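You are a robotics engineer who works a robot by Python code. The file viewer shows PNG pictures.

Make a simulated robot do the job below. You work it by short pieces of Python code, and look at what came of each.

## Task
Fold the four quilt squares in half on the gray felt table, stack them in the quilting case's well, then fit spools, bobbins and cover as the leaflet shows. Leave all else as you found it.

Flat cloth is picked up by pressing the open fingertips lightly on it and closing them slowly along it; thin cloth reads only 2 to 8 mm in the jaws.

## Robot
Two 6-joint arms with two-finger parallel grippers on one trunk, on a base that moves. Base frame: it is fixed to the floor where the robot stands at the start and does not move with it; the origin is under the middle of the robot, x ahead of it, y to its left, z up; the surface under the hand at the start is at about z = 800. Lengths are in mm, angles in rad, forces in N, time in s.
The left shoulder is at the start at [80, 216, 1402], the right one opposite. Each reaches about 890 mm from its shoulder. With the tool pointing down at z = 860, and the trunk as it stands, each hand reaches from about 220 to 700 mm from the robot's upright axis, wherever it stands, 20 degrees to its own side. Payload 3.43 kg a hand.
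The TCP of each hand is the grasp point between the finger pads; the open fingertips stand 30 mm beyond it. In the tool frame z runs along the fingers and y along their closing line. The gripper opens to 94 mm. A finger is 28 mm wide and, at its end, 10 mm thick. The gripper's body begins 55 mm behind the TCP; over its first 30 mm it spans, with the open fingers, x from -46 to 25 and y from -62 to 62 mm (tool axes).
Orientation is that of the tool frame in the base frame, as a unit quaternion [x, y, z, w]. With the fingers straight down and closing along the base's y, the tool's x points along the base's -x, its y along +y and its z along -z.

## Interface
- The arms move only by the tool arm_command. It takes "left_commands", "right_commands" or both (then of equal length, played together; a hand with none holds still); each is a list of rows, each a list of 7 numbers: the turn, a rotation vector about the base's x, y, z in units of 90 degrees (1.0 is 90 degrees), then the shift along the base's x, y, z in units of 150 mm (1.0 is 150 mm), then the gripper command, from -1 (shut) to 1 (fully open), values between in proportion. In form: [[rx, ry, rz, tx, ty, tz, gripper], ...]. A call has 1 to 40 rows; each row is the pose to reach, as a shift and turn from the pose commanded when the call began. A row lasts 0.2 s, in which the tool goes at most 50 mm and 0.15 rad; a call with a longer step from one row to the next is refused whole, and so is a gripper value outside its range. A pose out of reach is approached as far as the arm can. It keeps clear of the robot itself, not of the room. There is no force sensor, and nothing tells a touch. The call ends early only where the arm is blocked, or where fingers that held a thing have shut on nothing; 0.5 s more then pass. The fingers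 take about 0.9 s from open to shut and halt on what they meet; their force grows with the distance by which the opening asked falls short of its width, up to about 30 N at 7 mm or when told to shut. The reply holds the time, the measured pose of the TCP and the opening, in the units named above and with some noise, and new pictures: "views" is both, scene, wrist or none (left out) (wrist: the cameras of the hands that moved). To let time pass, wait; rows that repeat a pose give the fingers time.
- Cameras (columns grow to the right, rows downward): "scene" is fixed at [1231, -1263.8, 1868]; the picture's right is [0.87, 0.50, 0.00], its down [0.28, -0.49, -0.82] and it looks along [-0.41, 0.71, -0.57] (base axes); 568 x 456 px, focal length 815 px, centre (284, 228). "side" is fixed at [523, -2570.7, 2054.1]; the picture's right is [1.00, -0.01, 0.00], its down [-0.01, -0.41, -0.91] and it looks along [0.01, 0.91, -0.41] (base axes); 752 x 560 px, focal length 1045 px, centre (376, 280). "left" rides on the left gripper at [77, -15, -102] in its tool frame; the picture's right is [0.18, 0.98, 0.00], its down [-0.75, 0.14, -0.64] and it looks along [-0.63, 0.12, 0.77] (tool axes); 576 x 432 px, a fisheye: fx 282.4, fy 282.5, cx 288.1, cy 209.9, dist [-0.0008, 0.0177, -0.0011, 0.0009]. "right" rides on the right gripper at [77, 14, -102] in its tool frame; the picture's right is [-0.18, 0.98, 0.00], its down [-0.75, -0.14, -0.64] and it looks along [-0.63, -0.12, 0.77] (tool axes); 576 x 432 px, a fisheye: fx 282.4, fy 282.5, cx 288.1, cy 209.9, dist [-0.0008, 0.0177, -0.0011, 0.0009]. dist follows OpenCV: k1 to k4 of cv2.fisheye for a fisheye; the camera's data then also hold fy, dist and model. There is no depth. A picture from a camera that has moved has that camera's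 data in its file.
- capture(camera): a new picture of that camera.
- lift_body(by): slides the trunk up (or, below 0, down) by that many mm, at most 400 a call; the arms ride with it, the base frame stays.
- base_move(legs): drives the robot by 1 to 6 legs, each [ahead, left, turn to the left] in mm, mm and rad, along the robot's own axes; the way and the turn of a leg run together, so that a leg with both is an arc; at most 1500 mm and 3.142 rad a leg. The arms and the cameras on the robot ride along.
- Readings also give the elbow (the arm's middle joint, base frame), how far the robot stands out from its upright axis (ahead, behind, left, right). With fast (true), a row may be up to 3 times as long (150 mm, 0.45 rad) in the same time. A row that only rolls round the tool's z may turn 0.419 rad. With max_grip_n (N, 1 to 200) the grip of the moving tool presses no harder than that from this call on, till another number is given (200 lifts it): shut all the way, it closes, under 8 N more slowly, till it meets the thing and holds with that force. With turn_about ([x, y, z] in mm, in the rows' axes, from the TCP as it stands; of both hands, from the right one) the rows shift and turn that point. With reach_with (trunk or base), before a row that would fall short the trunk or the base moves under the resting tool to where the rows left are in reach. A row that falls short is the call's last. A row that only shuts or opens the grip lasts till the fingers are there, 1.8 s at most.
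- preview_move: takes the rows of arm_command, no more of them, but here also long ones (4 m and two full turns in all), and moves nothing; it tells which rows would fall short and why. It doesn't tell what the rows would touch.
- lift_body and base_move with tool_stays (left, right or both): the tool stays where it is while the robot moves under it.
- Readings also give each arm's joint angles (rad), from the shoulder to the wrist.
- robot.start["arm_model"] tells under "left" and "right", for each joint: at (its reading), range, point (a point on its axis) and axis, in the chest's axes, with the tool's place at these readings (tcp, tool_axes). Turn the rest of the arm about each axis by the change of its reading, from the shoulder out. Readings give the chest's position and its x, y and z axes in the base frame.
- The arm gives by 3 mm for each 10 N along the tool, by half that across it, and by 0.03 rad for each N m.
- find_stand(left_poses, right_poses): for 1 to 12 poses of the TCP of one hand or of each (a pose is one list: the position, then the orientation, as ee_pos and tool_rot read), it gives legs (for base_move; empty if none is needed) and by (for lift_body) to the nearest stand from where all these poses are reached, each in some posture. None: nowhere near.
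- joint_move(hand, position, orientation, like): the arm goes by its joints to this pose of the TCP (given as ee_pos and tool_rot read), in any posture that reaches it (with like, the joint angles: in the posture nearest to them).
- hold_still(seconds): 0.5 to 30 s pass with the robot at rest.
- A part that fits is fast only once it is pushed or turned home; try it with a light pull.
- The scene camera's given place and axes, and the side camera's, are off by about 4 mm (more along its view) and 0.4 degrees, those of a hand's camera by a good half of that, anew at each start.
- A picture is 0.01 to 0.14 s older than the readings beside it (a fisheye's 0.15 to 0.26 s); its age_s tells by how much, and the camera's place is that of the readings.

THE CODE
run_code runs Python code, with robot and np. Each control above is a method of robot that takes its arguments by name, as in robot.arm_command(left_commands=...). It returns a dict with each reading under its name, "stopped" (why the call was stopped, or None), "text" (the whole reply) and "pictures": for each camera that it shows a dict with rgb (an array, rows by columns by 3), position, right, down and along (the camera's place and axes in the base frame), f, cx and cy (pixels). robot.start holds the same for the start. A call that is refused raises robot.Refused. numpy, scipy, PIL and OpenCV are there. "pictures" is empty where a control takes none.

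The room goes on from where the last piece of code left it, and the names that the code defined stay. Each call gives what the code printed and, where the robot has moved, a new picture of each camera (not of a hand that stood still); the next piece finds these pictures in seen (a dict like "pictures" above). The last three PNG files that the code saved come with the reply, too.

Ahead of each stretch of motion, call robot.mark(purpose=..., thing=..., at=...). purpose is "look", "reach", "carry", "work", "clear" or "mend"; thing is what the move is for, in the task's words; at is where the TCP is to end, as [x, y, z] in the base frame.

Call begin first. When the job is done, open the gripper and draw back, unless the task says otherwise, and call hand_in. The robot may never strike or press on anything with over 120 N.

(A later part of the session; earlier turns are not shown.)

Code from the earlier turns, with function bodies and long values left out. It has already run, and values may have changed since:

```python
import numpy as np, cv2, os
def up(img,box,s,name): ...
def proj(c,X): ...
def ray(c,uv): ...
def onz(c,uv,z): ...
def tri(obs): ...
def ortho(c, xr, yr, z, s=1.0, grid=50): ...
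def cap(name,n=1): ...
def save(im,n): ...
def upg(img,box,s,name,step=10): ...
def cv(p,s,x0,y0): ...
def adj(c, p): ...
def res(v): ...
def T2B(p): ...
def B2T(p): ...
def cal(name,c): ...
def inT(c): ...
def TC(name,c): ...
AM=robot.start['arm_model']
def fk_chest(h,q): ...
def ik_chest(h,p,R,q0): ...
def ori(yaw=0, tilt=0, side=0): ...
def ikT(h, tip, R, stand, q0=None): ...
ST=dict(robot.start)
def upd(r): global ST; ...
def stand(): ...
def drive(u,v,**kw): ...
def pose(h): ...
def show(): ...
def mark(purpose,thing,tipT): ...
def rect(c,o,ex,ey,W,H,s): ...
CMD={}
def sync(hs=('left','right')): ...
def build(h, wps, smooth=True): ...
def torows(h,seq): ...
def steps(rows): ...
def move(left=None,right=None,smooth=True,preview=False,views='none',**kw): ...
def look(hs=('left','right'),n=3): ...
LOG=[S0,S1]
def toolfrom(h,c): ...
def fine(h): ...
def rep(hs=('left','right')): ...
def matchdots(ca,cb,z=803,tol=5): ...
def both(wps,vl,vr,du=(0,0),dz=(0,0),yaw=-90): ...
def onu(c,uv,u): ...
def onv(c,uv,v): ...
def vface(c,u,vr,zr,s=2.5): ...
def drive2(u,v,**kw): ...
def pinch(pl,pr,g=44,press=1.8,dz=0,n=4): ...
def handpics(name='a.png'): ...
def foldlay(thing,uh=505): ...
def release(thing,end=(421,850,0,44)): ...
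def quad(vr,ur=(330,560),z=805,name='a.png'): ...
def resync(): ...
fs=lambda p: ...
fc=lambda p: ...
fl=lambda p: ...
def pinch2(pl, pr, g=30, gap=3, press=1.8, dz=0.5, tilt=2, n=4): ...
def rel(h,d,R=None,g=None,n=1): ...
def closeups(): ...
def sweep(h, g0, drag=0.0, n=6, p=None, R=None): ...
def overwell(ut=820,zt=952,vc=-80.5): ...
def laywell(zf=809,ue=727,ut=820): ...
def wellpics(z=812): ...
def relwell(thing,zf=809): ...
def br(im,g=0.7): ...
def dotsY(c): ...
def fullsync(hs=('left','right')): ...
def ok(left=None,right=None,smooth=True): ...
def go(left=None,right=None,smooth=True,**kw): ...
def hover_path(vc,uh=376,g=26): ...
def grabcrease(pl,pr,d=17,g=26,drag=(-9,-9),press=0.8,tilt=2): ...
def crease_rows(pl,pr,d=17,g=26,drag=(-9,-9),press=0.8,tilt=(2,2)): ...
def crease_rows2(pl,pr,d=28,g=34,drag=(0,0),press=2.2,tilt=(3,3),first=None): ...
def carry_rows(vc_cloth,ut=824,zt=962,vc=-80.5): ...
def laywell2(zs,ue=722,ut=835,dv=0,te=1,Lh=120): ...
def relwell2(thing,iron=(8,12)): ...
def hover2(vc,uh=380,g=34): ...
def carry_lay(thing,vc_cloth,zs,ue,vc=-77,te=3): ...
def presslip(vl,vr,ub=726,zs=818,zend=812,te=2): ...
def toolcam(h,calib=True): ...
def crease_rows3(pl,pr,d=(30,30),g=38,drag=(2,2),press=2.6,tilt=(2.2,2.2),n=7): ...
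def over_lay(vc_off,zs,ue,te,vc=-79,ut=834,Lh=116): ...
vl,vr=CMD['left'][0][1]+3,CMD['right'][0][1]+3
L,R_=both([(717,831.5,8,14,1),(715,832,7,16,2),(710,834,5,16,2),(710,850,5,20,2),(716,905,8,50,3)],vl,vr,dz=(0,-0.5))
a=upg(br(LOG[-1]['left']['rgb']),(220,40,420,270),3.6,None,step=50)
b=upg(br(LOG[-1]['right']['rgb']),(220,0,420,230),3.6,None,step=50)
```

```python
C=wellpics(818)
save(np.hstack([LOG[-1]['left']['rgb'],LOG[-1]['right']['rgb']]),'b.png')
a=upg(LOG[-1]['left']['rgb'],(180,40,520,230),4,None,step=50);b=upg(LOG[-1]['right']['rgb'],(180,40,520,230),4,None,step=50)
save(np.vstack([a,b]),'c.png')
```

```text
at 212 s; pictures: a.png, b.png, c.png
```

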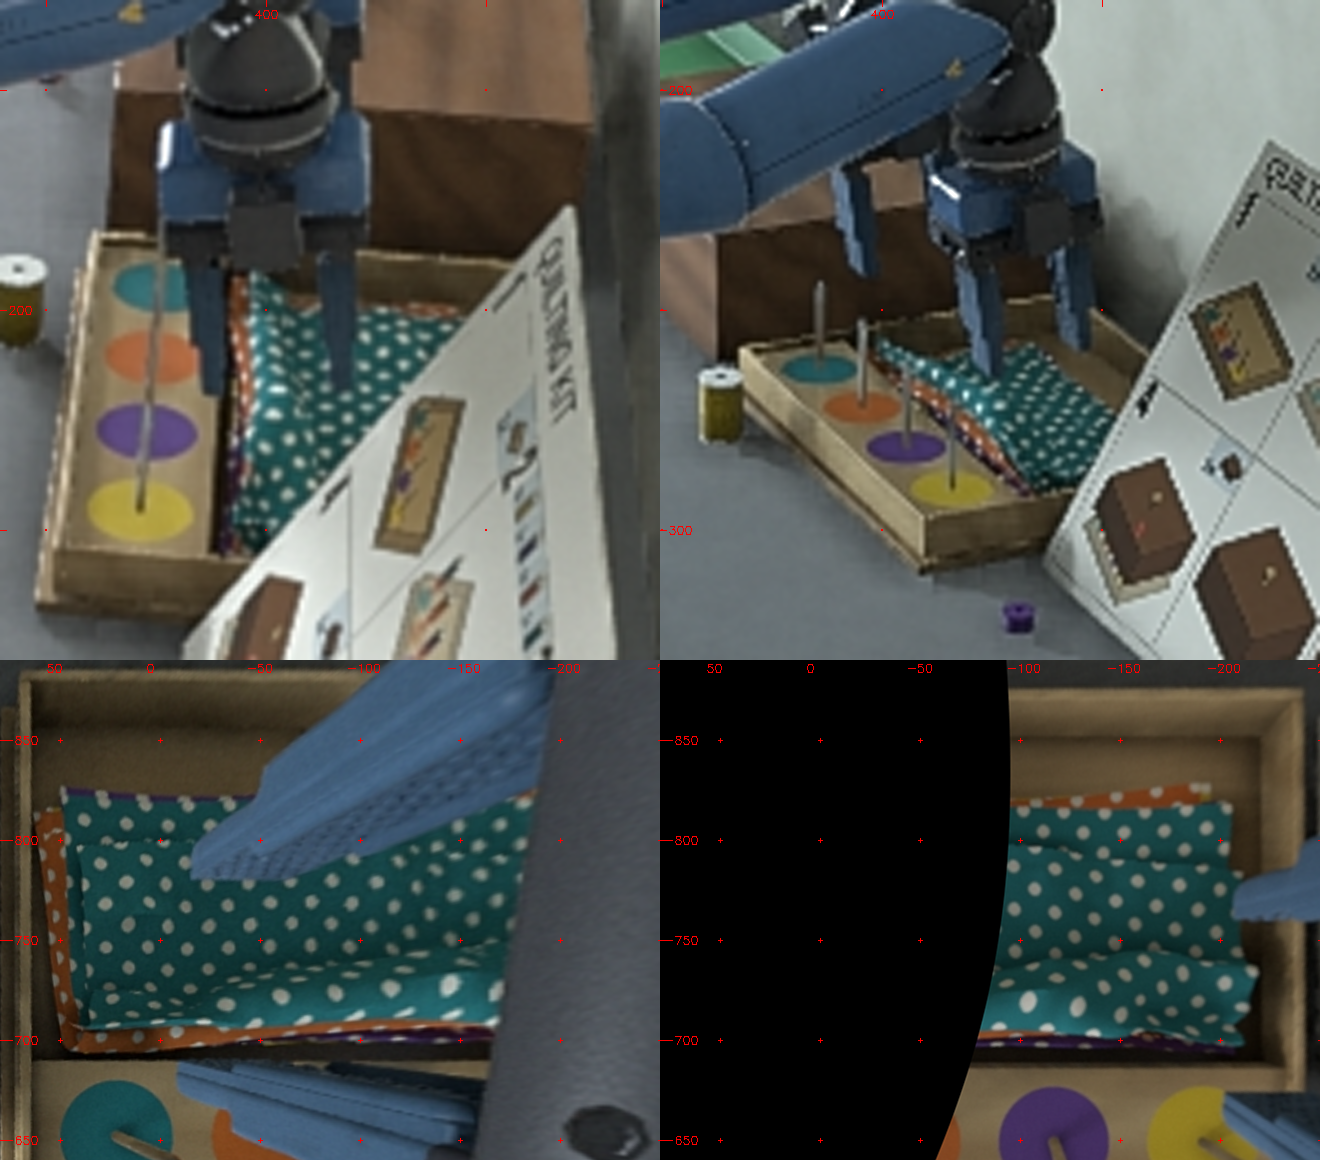

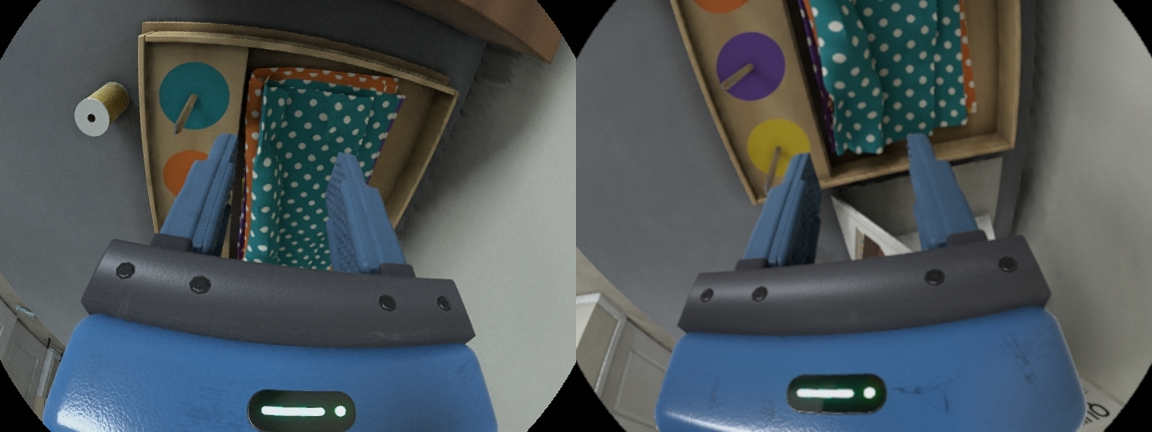

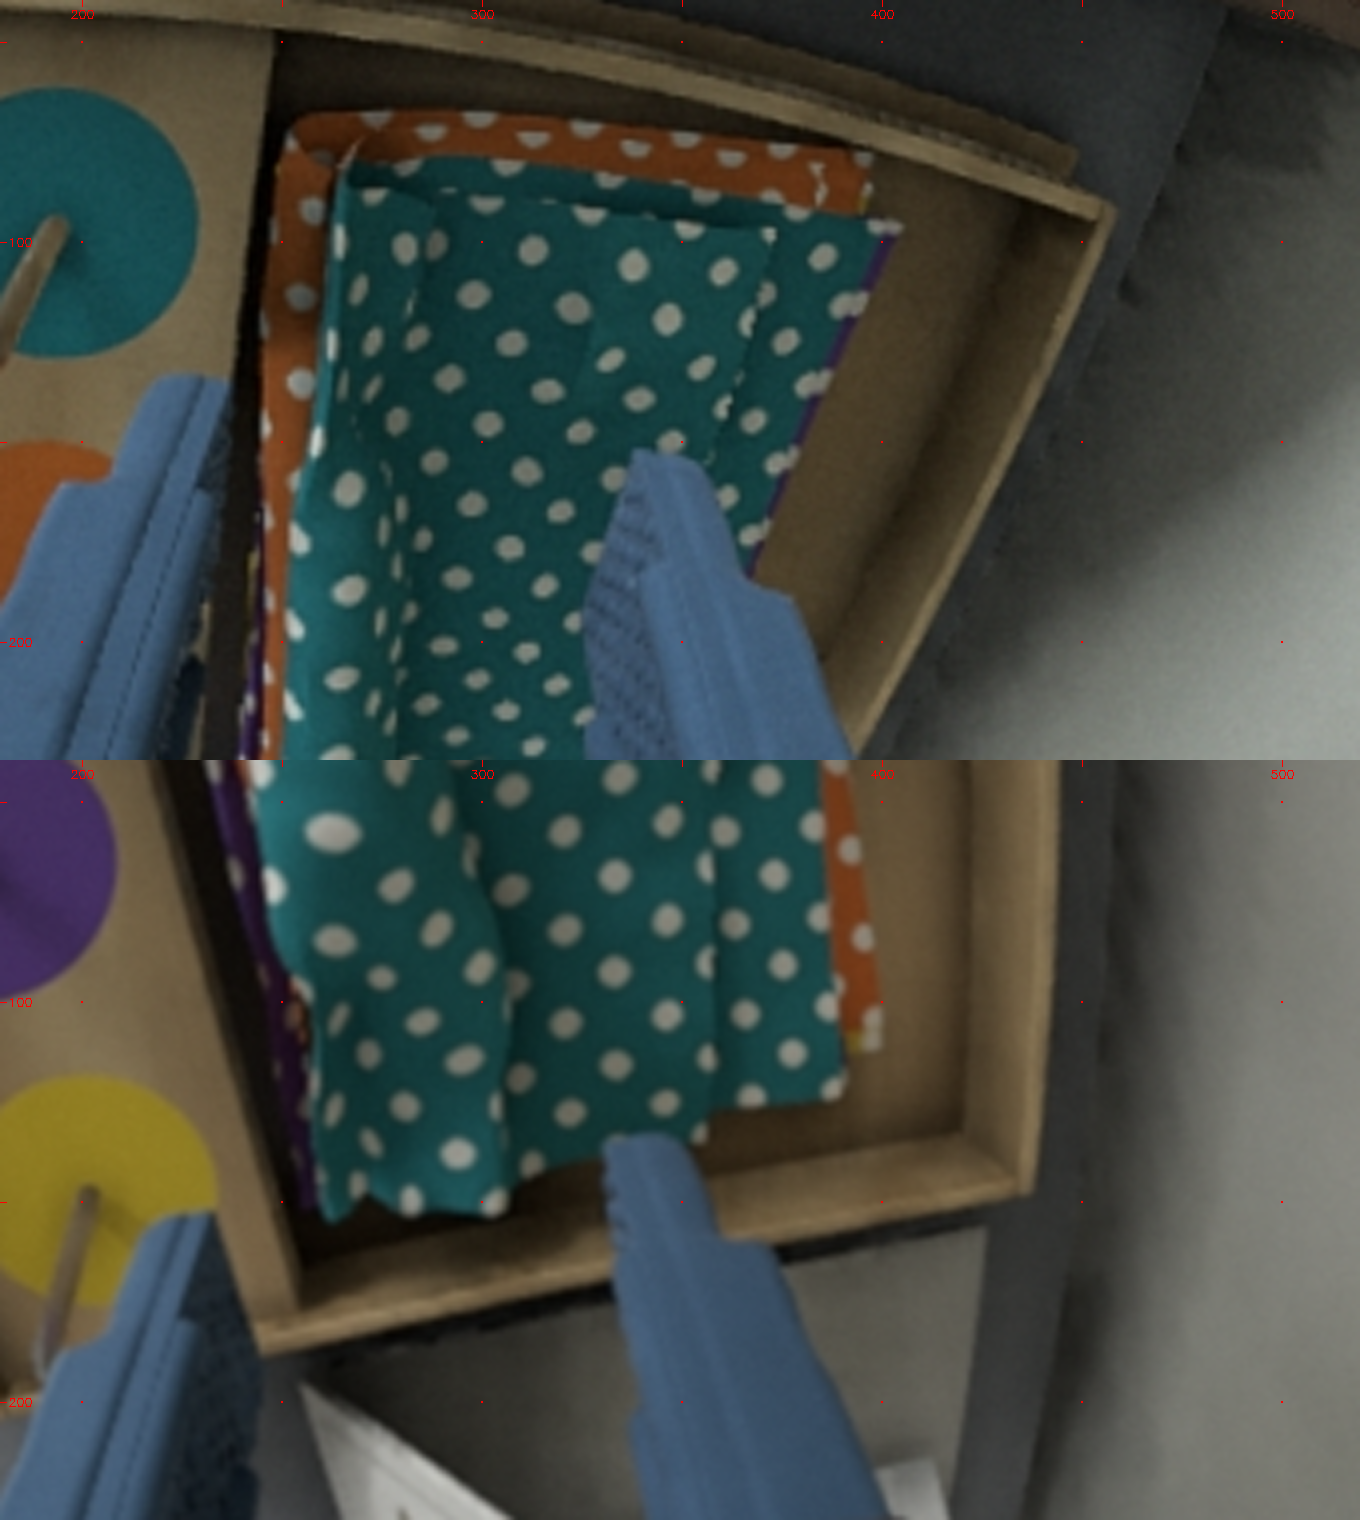

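```python
s0,h0=stand();print(s0,h0)
print(ST.keys())
for h in('left','right'):
    print(h,np.round(AM[h]['range'],2).tolist())
for dz in(0,-50,-80,-110,-150):
    for h,v in(('left',8),('right',-165)):
        q0=ST[h+'_joints'] if h+'_joints' in ST else None
        out=[]
        for u,z,t in((735,812,-4),(755,812,-4),(770,812,-4),(730,880,0),(653,960,0)):
            q,e,pts=ikT(h,(u,v,z),ori(-90,t),s0+[0,0,dz],q0);out.append((np.round(e,1),np.round(q[3],2),np.round(q[5],2)))
        print(dz,h,out)
```

```text
[  93.48  -69.48 1402.2 ] 0.28805823058902513
dict_keys(['stopped', 'text', 'time_s', 'left_ee_pos', 'left_tool_rot', 'left_opening', 'left_joint angles', 'left_elbow', 'right_ee_pos', 'right_tool_rot', 'right_opening', 'right_joint angles', 'right_elbow', 'trunk travel left (down, up)', 'robot x, y, heading', 'stands out', 'chest position', 'chest axes', 'pictures', 'arm_model', "left joints allow a turn about the tool's z of", "right joints allow a turn about the tool's z of", 'left hand out of reach, approached as far as the arm can'])
left [[-1.87, 1.87], [-1.15, 2.16], [0.0, 0.0], [0.03, 2.57], [-2.86, 2.86], [-2.01, 2.01], [-3.0, 3.0]]
right [[-1.87, 1.87], [-1.15, 2.16], [0.0, 0.0], [0.03, 2.57], [-2.86, 2.86], [-2.01, 2.01], [-3.0, 3.0]]
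0 left [(np.float64(6.7), np.float64(0.22), np.float64(-1.19)), (np.float64(19.1), np.float64(0.22), np.float64(-1.16)), (np.float64(28.6), np.float64(0.22), np.float64(-1.13)), (np.float64(0.0), np.float64(0.93), np.float64(-1.6)), (np.float64(0.0), np.float64(1.54), np.float64(-2.0))]
0 right [(np.float64(4.2), np.float64(0.22), np.float64(-1.2)), (np.float64(16.7), np.float64(0.22), np.float64(-1.16)), (np.float64(26.2), np.float64(0.22), np.float64(-1.14)), (np.float64(0.0), np.float64(0.96), np.float64(-1.61)), (np.float64(1.2), np.float64(1.56), np.float64(-2.01))]
-50 left [(np.float64(0.0), np.float64(0.64), np.float64(-1.51)), (np.float64(1.5), np.float64(0.22), np.float64(-1.29)), (np.float64(11.0), np.float64(0.22), np.float64(-1.26)), (np.float64(0.0), np.float64(1.08), np.float64(-1.76)), (np.float64(28.3), np.float64(1.64), np.float64(-2.01))]
-50 right [(np.float64(0.0), np.float64(0.69), np.float64(-1.53)), (np.float64(0.0), np.float64(0.34), np.float64(-1.36)), (np.float64(8.6), np.float64(0.22), np.float64(-1.27)), (np.float64(0.0), np.float64(1.11), np.float64(-1.77)), (np.float64(30.0), np.float64(1.67), np.float64(-2.01))]
-80 left [(np.float64(0.0), np.float64(0.8), np.float64(-1.63)), (np.float64(0.0), np.float64(0.57), np.float64(-1.52)), (np.float64(1.9), np.float64(0.22), np.float64(-1.33)), (np.float64(0.0), np.float64(1.16), np.float64(-1.84)), (np.float64(44.8), np.float64(1.7), np.float64(-2.01))]
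-80 right [(np.float64(0.0), np.float64(0.83), np.float64(-1.65)), (np.float64(0.0), np.float64(0.63), np.float64(-1.55)), (np.float64(0.0), np.float64(0.32), np.float64(-1.39)), (np.float64(0.0), np.float64(1.18), np.float64(-1.85)), (np.float64(46.4), np.float64(1.73), np.float64(-2.01))]
-110 left [(np.float64(0.0), np.float64(0.91), np.float64(-1.73)), (np.float64(0.0), np.float64(0.73), np.float64(-1.65)), (np.float64(0.0), np.float64(0.54), np.float64(-1.55)), (np.float64(0.0), np.float64(1.22), np.float64(-1.92)), (np.float64(60.7), np.float64(1.76), np.float64(-2.01))]
-110 right [(np.float64(0.0), np.float64(0.94), np.float64(-1.75)), (np.float64(0.0), np.float64(0.77), np.float64(-1.67)), (np.float64(0.0), np.float64(0.6), np.float64(-1.58)), (np.float64(0.0), np.float64(1.24), np.float64(-1.93)), (np.float64(62.3), np.float64(1.79), np.float64(-2.01))]
-150 left [(np.float64(0.0), np.float64(1.03), np.float64(-1.85)), (np.float64(0.0), np.float64(0.87), np.float64(-1.78)), (np.float64(0.0), np.float64(0.73), np.float64(-1.71)), (np.float64(3.4), np.float64(1.28), np.float64(-2.01)), (np.float64(81.1), np.float64(1.83), np.float64(-2.01))]
-150 right [(np.float64(0.0), np.float64(1.05), np.float64(-1.87)), (np.float64(0.0), np.float64(0.91), np.float64(-1.8)), (np.float64(0.0), np.float64(0.77), np.float64(-1.73)), (np.float64(6.0), np.float64(1.3), np.float64(-2.01)), (np.float64(82.7), np.float64(1.86), np.float64(-2.01))]
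at 212 s; pictures: none, as the robot has not moved
```

```python
CA=C
mark('mend','teal quilt square',(733,8,858))
keep={h:CMD[h] for h in CMD}
r=upd(robot.lift_body(by=-75,tool_stays='both'));print(r['text'][:300])
rep()
fullsync()
go([((731,10,860),ori(-90,-2),42,4)],[((733,-166,860),ori(-90,-2),46,4)])
rep()
C=closeups();CB=C
```

```text
time_s: 213.5
left_ee_pos: [654.1, 281.7, 936.0]
left_tool_rot: [0.56, 0.826, 0.059, 0.035]
left_opening: 50.0
left_joint angles: [-0.269, 0.567, 0.0, 1.422, -0.045, -1.859, -1.332]
left_elbow: [326.0, 232.0, 1044.0]
right_ee_pos: [726.6, 107.2, 936.2]
right_tool_rot: [0.554, 0.83, 0.055, 0.038]
rig
left fine [716.9  15.5 906.4] fine-cmd [ 0.9 -0.9  1.4] rot [ 0.46  0.23 -0.01] read-fine [-0.8  0.8 -0.2] open 50.0
right fine [ 717.1 -173.5  905.7] fine-cmd [ 1.1 -2.   1.2] rot [-0.06  0.4   0.48] read-fine [0.8 0.7 0.8] open 50.2
left cmd [731.  10. 860.] meas-cmd [-1.7  1.2 -0.8] rot err [-0.3  -0.13 -0.23] open 42.0
right cmd [ 733. -166.  860.] meas-cmd [-0.   1.   0.4] rot err [ 0.21 -0.06 -0.31] open 47.2
left fine [730.1  10.4 859.4] fine-cmd [-0.9  0.4 -0.6] rot [-0.28 -0.12 -0.03] read-fine [-0.8  0.8 -0.2] open 42.0
right fine [ 732.3 -165.7  859.7] fine-cmd [-0.7  0.3 -0.3] rot [ 0.14 -0.05 -0.3 ] read-fine [0.7 0.7 0.7] open 47.2
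at 215 s; pictures: scene, right, left, side, a.png
```

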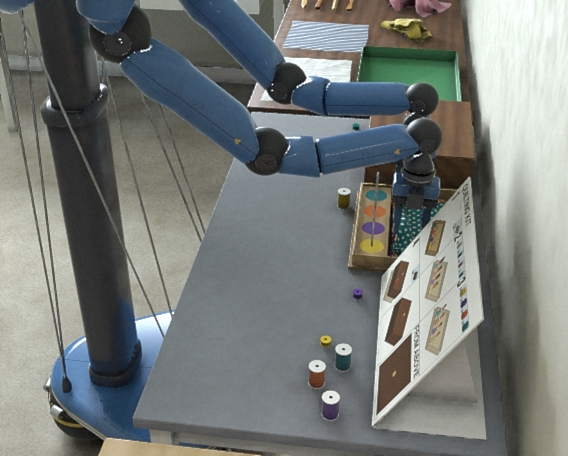

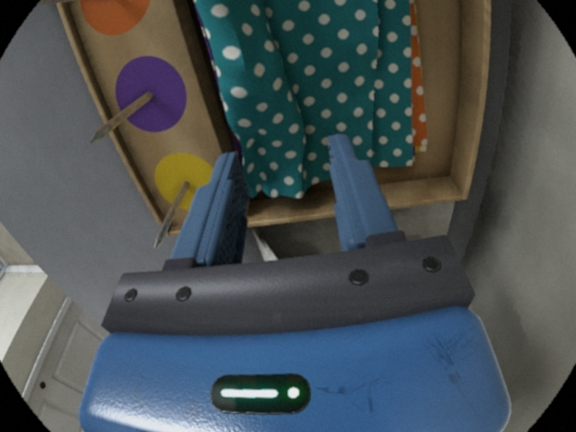

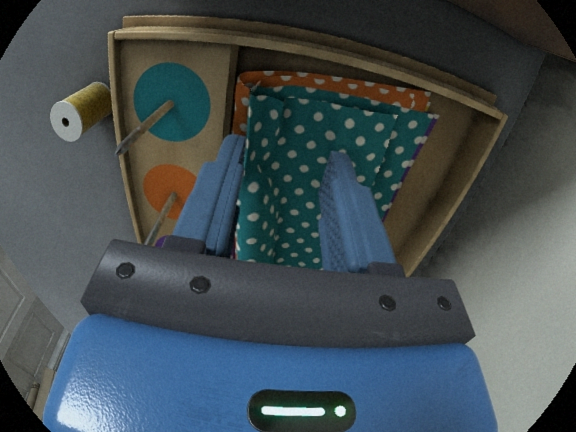

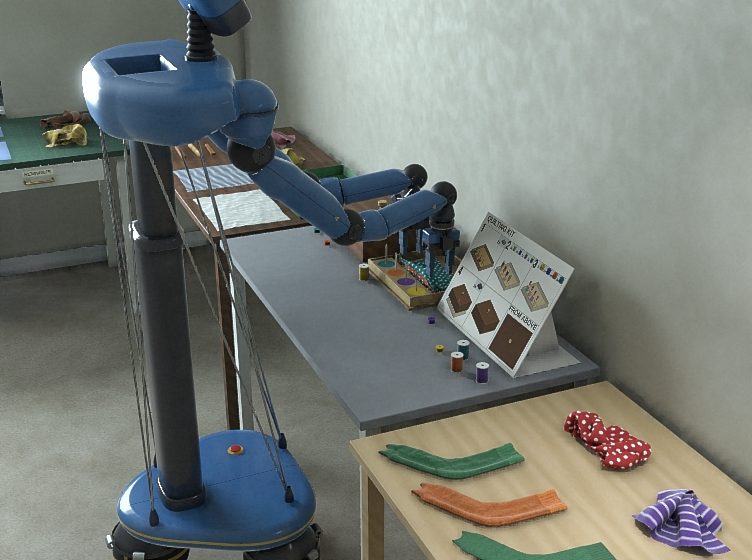

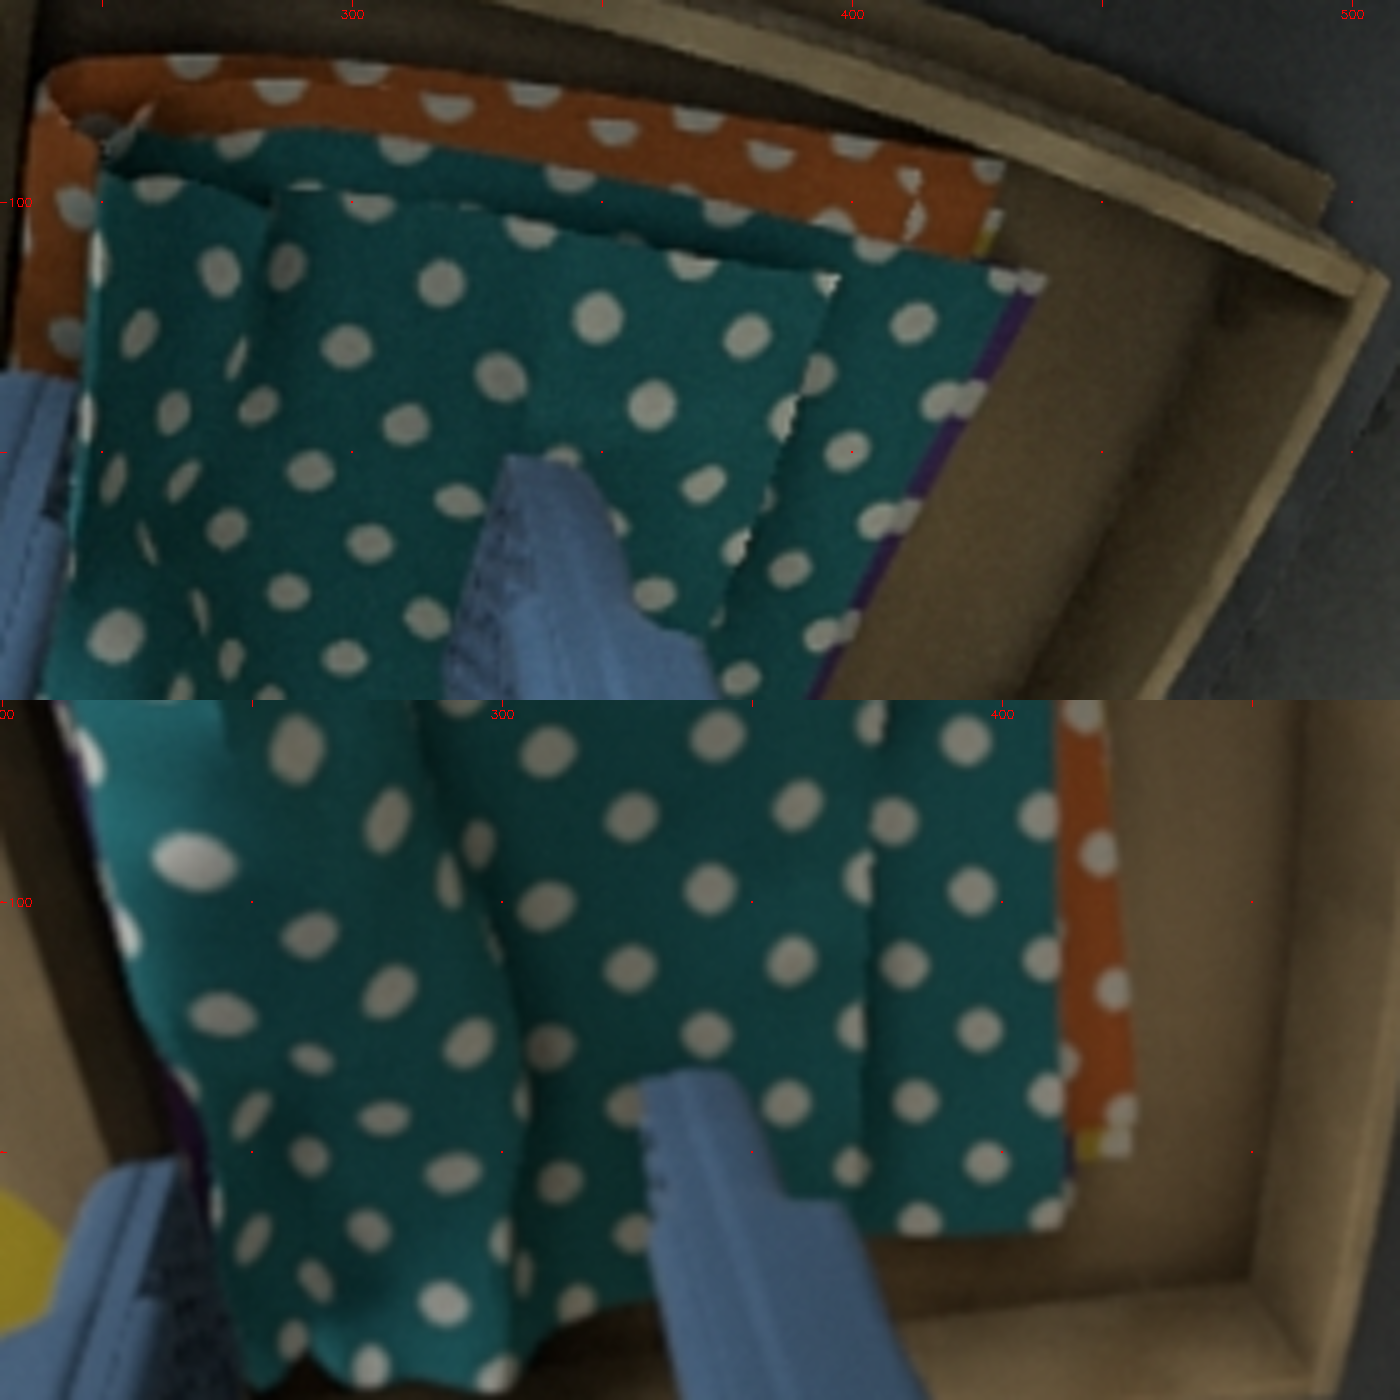

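```python
def dots(c,box):
    g=c['rgb'].astype(np.float32);r=g[...,0];b=g[...,2]
    m=((r>0.62*g[...,1])&(b>0.6*r)&(r>55)&(b<1.15*r)).astype(np.uint8)
    n,lab,st,ce=cv2.connectedComponentsWithStats(m)
    out=[]
    for i in range(1,n):
        x,y=ce[i]
        if 8<st[i,4]<260 and box[0]<x<box[2] and box[1]<y<box[3] and st[i,4]>0.5*st[i,2]*st[i,3]:
            ys,xs=np.nonzero(lab==i);w=r[ys,xs]-30
            out.append((np.sum(xs*w)/w.sum(),np.sum(ys*w)/w.sum()))
    return np.array(out)
def match(c1,c2,b1,b2):
    d1=dots(c1,b1);d2=dots(c2,b2);P=[]
    for a in d1:
        zs=np.arange(805,860,0.5);X=np.array([onz(c1,a,z) for z in zs]);uv=proj(c2,X)
        D=np.linalg.norm(uv[:,None]-d2[None],axis=2);i,j=np.unravel_index(D.argmin(),D.shape)
        if D[i,j]<1.0: P.append(np.r_[X[i],D[i,j]])
    return np.array(P)
PL=match(CB['left'],CA['left'],(240,85,440,265),(245,75,410,265))
PR=match(CB['right'],CA['right'],(200,0,420,200),(230,0,400,160))
im=ortho(CB['left'],(680,850),(-100,70),818,5);
for p in PL:
    q=onz(CB['left'],proj(CB['left'],p[:3]),818);cv2.putText(im,'%d'%round(p[2]),(int((70-q[1])*5)-12,int((850-q[0])*5)-12),0,0.5,(255,255,0),1)
im2=ortho(CB['right'],(680,850),(-240,-70),818,5);
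for p in PR:
    q=onz(CB['right'],proj(CB['right'],p[:3]),818);cv2.putText(im2,'%d'%round(p[2]),(int((-70-q[1])*5)-12,int((850-q[0])*5)-12),0,0.5,(255,255,0),1)
save(np.hstack([im,im2]),'a.png')
```

```text
at 215 s; pictures: a.png
```

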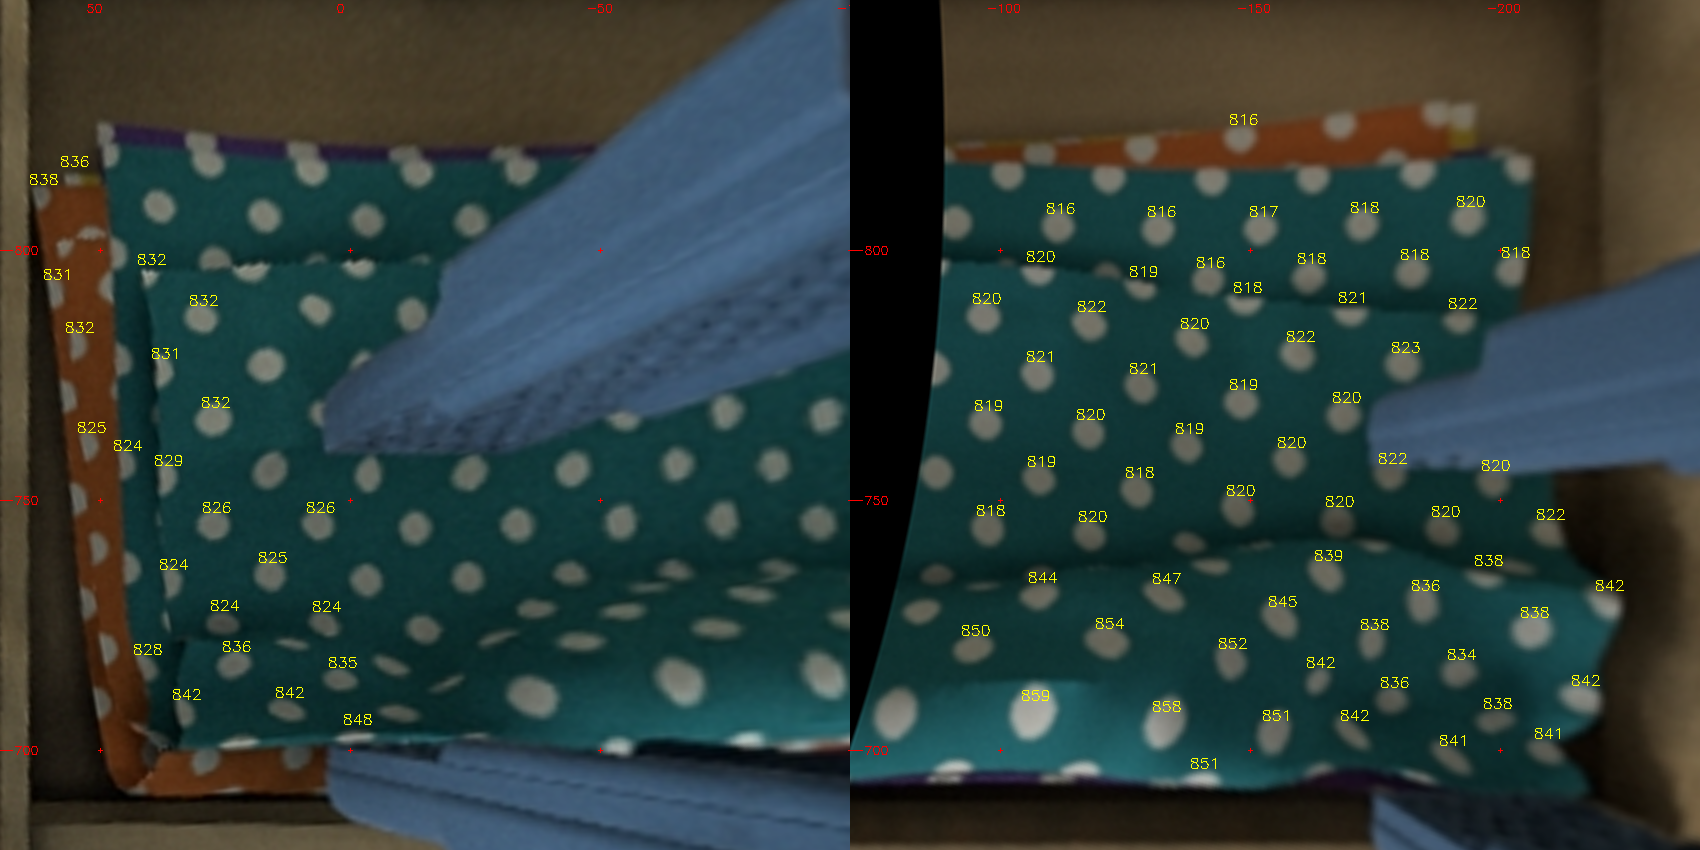

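```python
mark('mend','teal quilt square',(765,0,821))
L,R=both([(752,858,4,8,3),(757,832,6,0,3),(758,823,6,0,2),(764,820,6,0,3)],0,-168,dz=(2.0,0))
go(L,R)
rep()
C=look(('left','right'));C2=C
def pair(C,z=820):
    return np.hstack([ortho(C['left'],(680,865),(-100,70),z,4),ortho(C['right'],(680,865),(-240,-70),z,4)])
save(np.vstack([pair(CB),pair(C)]),'a.png')
```

```text
left cmd [764.   0. 822.] meas-cmd [-0.9  0.9 -0.9] rot err [-0.11 -0.17 -0.28] open 0.0
right cmd [ 764. -168.  820.] meas-cmd [ 0.4  0.9 -0.1] rot err [-0.11 -0.17 -0.28] open 0.0
left fine [763.9   0.2 821.3] fine-cmd [-0.1  0.2 -0.7] rot [-0.14 -0.13 -0.07] read-fine [-0.8  0.7 -0.2] open 0.0
right fine [ 763.5 -167.7  819.1] fine-cmd [-0.5  0.3 -0.9] rot [-0.08 -0.23 -0.29] read-fine [0.9 0.6 0.7] open 0.0
at 218 s; pictures: scene, right, left, side, a.png
```

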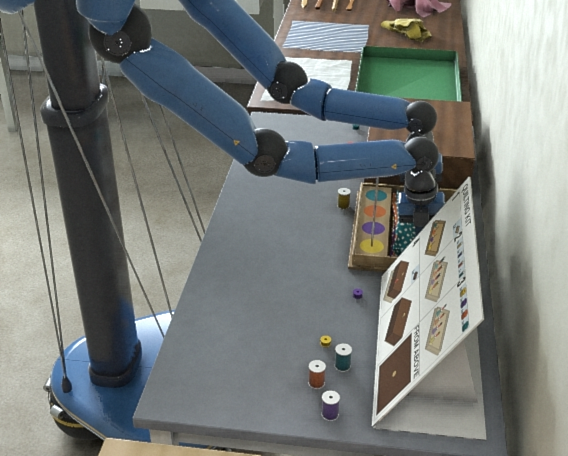

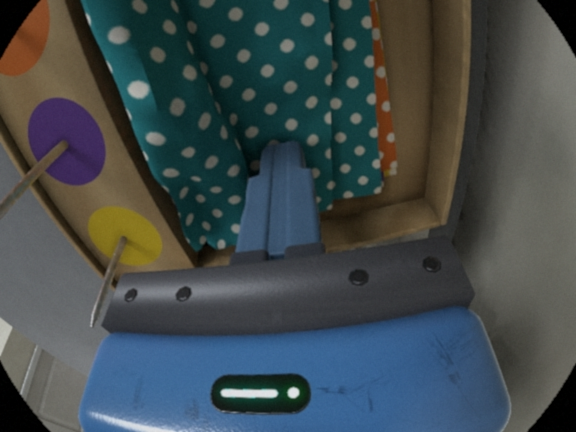

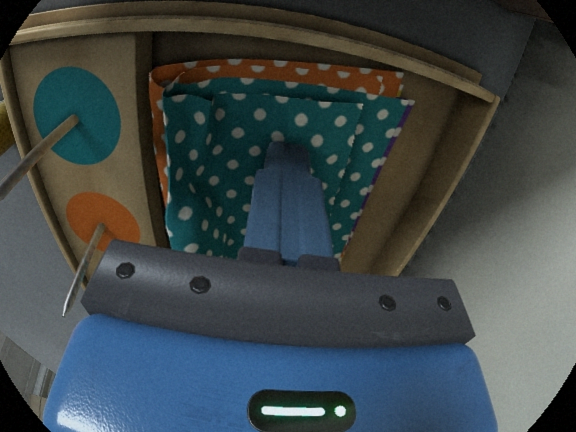

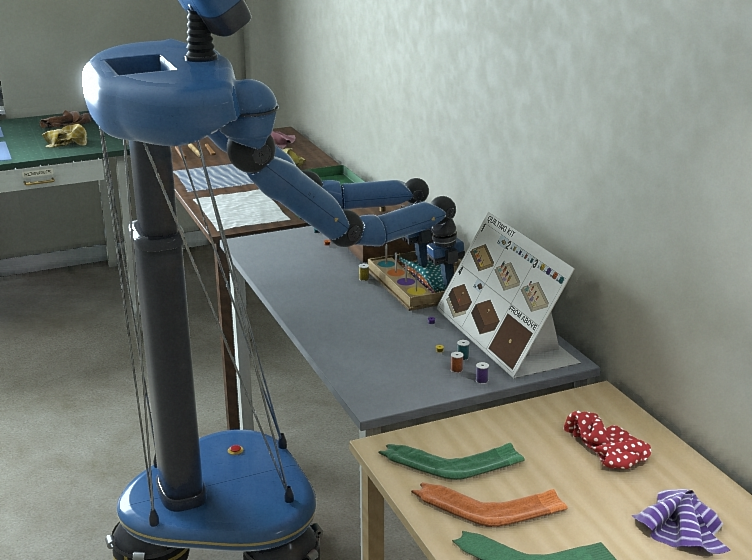

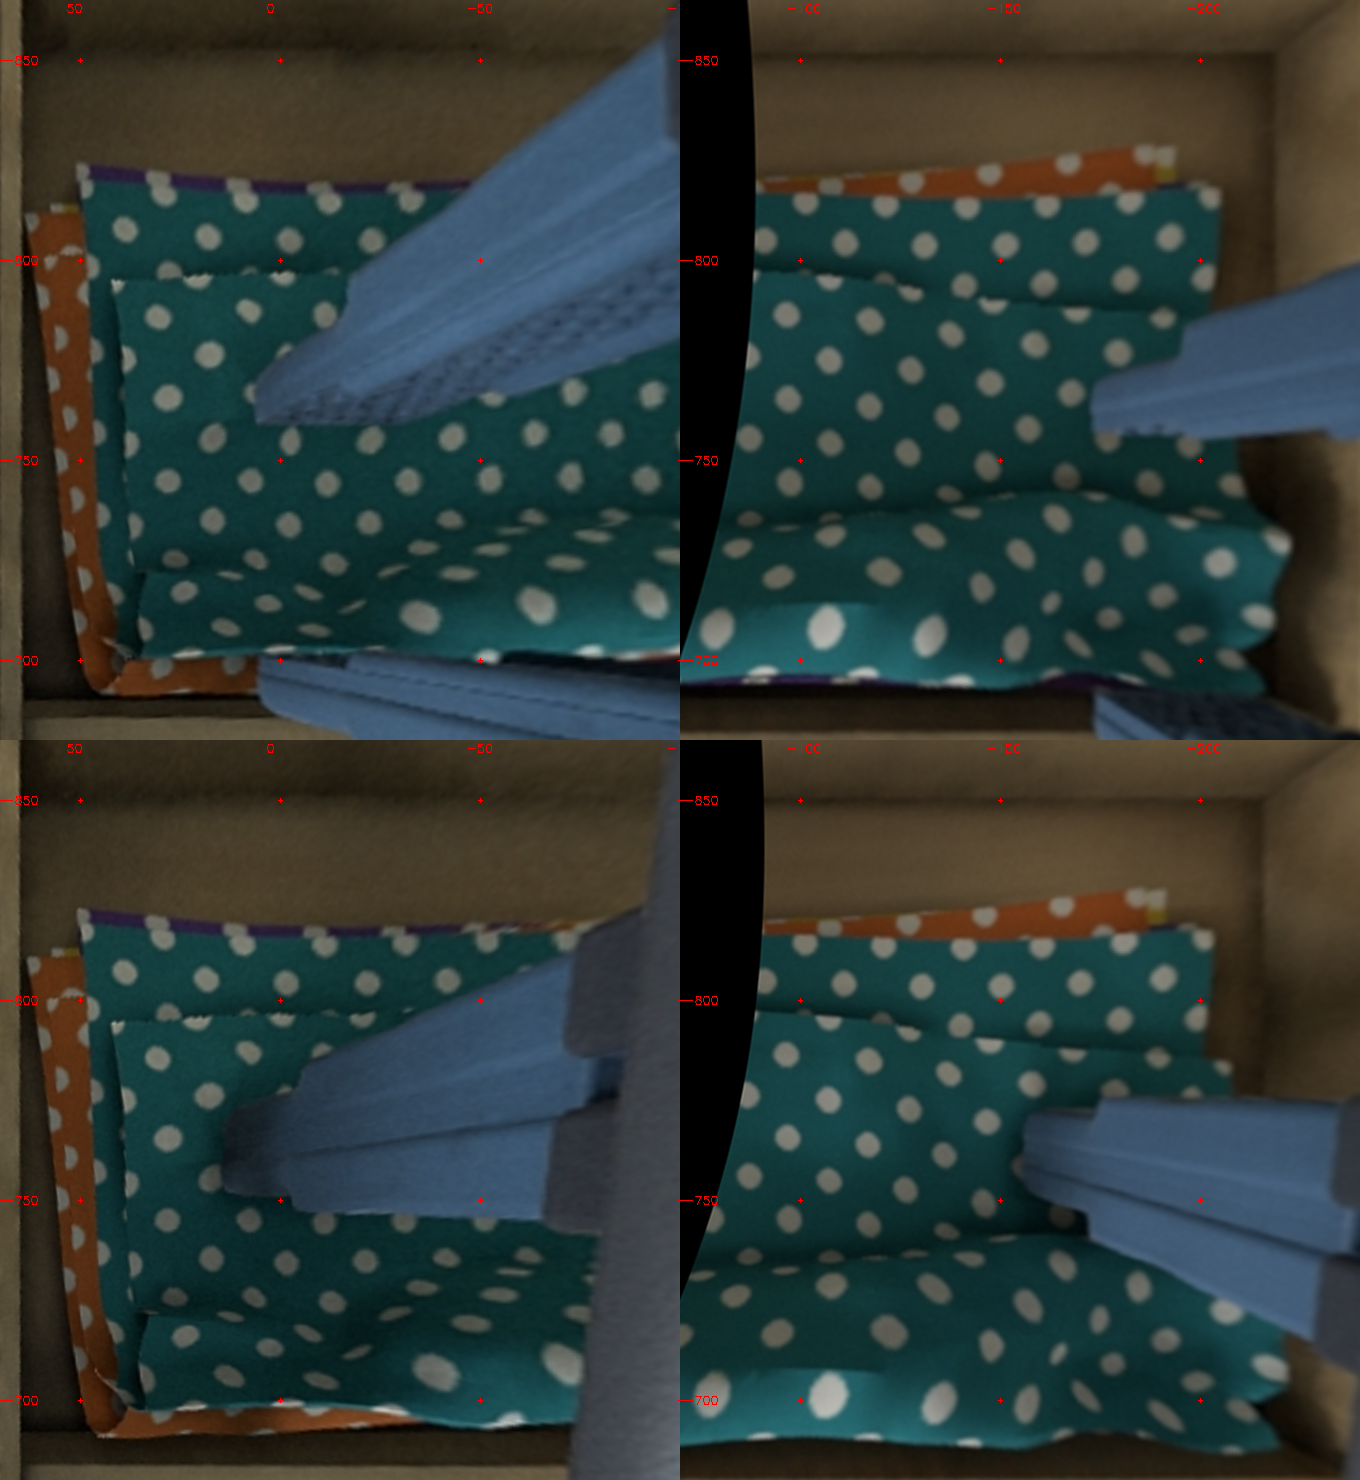

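```python
L,R=both([(764,817.5,6,0,2),(769,817.3,6,0,3)],0,-168,dz=(2.0,0))
go(L,R)
rep()
C=look(('left','right'));C3=C
save(np.vstack([pair(C2),pair(C)]),'a.png')
```

```text
left cmd [769.    0.  819.3] meas-cmd [-1.2  1.3 -1.3] rot err [-0.11 -0.17 -0.37] open 0.0
right cmd [ 769.  -168.   817.3] meas-cmd [ 0.1  1.3 -0.7] rot err [-0.11 -0.17 -0.28] open 0.0
left fine [768.6   0.4 818.3] fine-cmd [-0.4  0.4 -1. ] rot [-0.14 -0.09 -0.08] read-fine [-0.8  0.9 -0.3] open 0.0
right fine [ 768.3 -167.3  815.9] fine-cmd [-0.7  0.7 -1.4] rot [-0.09 -0.23 -0.29] read-fine [0.7 0.6 0.7] open 0.0
at 219 s; pictures: scene, right, left, side, a.png
```

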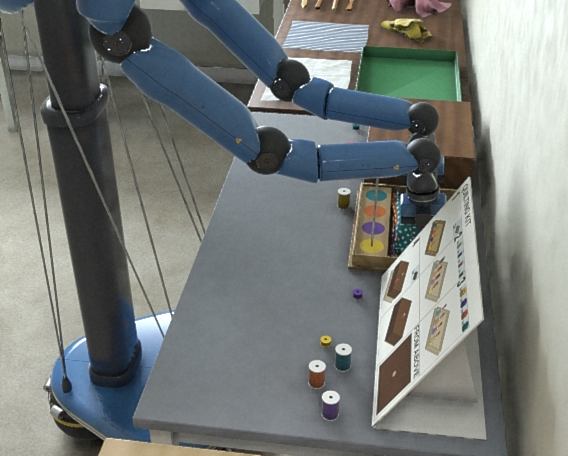

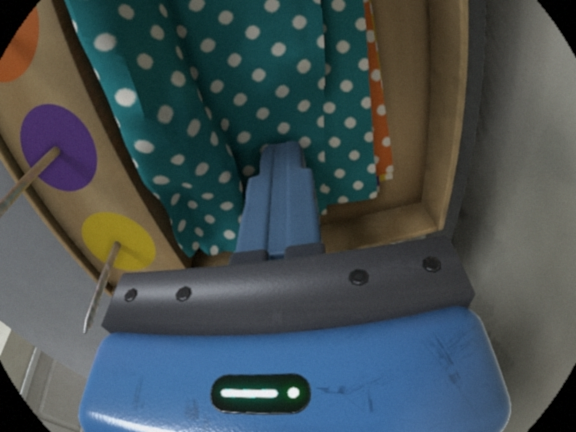

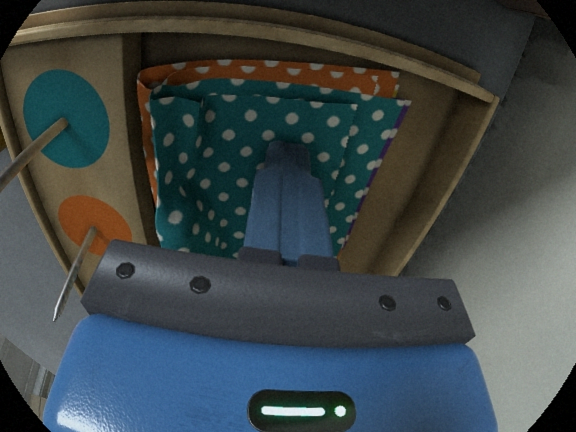

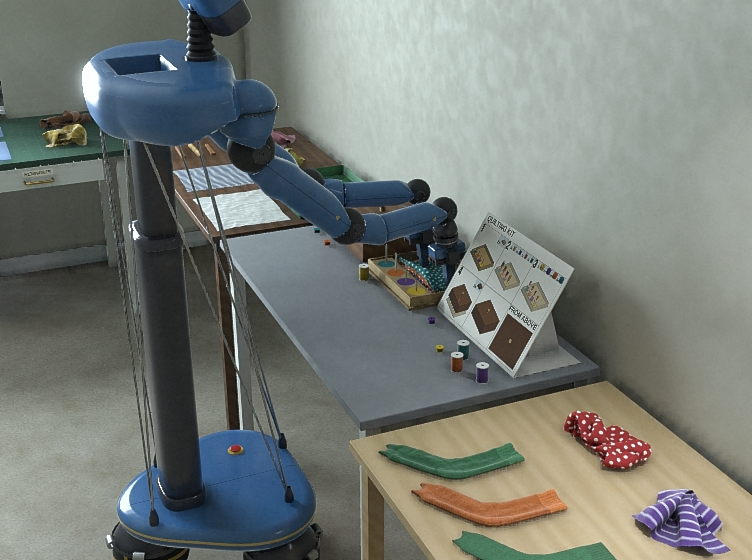

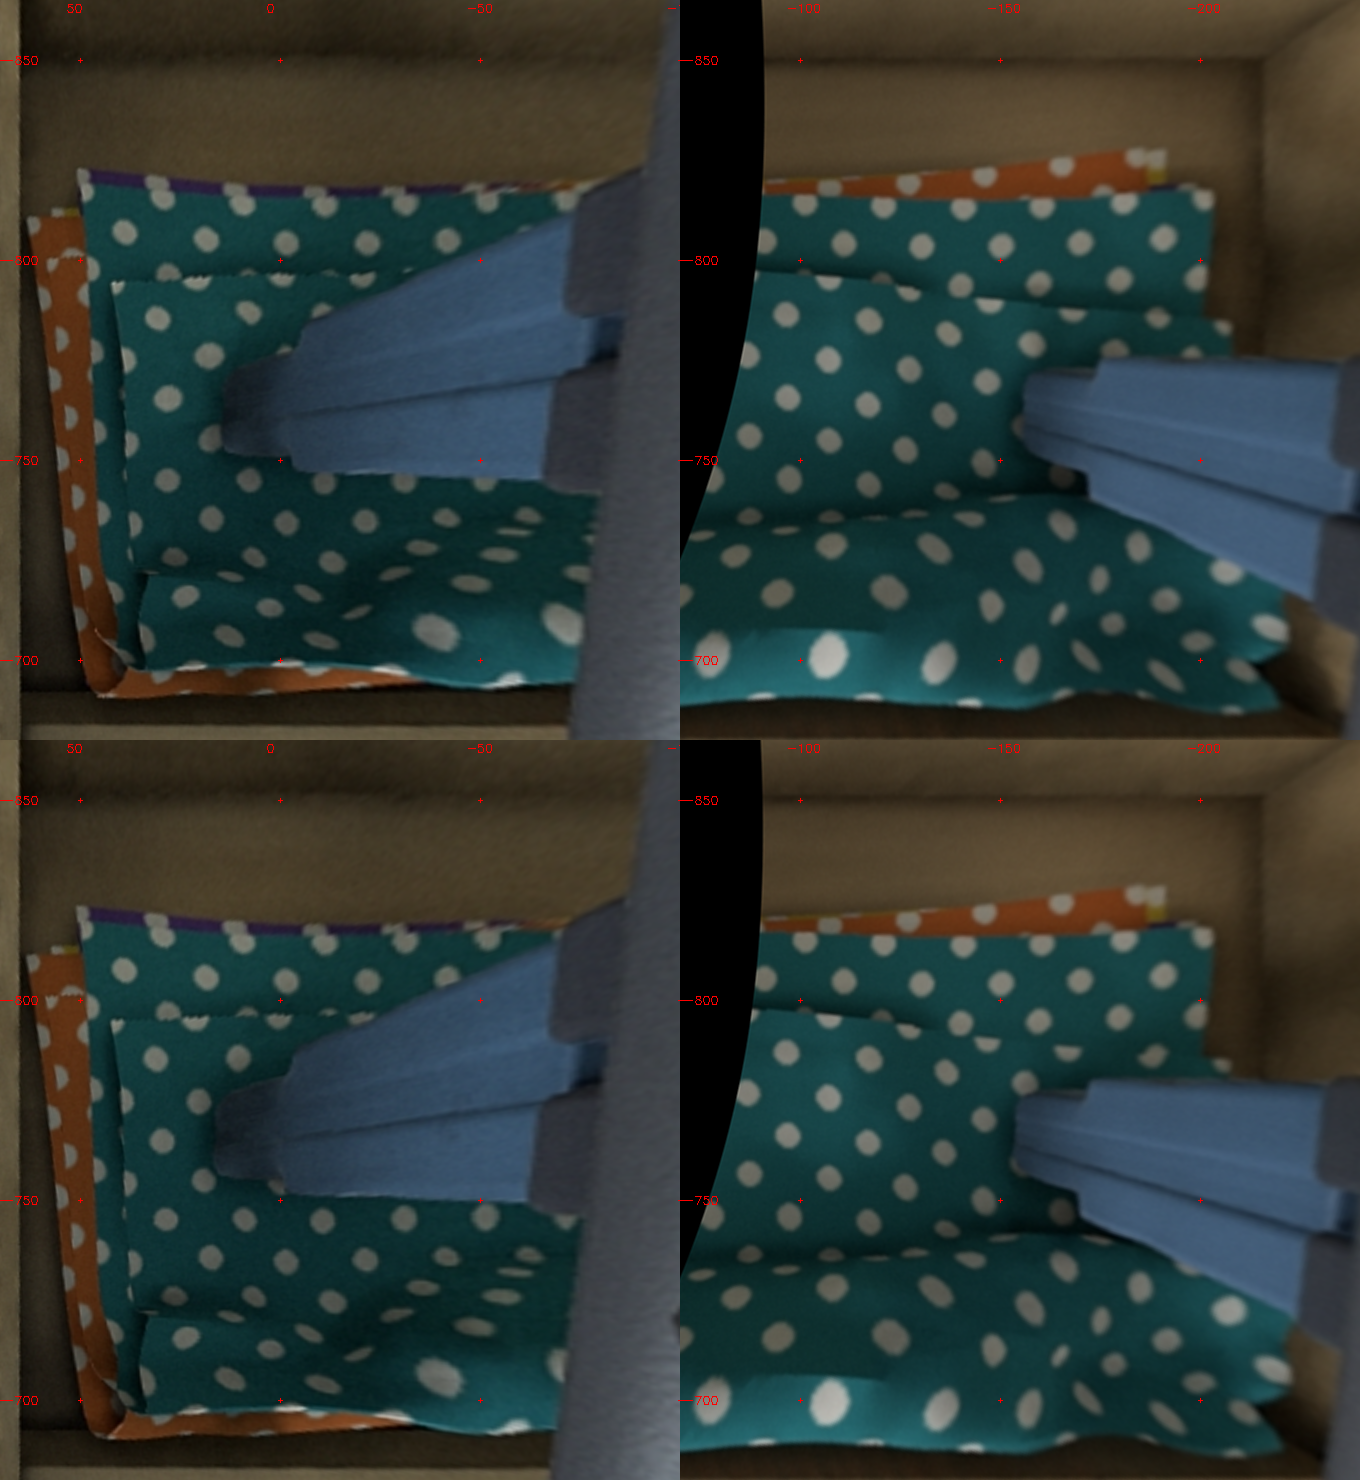

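```python
L,R=both([(767,815.3,6,0,2),(773,815.3,6,0,3)],0,-168,dz=(1.3,0))
go(L,R)
rep()
C=look(('left','right'));C4=C
save(np.vstack([pair(C3),pair(C)]),'a.png')
```

```text
left cmd [773.    0.  816.6] meas-cmd [-1.6  0.5 -1.4] rot err [-0.11 -0.17 -0.37] open 0.0
right cmd [ 773.  -168.   815.3] meas-cmd [ 0.3  0.7 -0.2] rot err [-0.11 -0.17 -0.28] open 0.0
left fine [772.2  -0.4 815.5] fine-cmd [-0.8 -0.4 -1.1] rot [-0.12 -0.1  -0.07] read-fine [-0.9  0.9 -0.4] open 0.0
right fine [ 772.4 -168.   814.2] fine-cmd [-0.6  0.  -1.1] rot [-0.08 -0.21 -0.31] read-fine [0.9 0.6 0.8] open 0.0
at 220 s; pictures: scene, right, left, side, a.png
```

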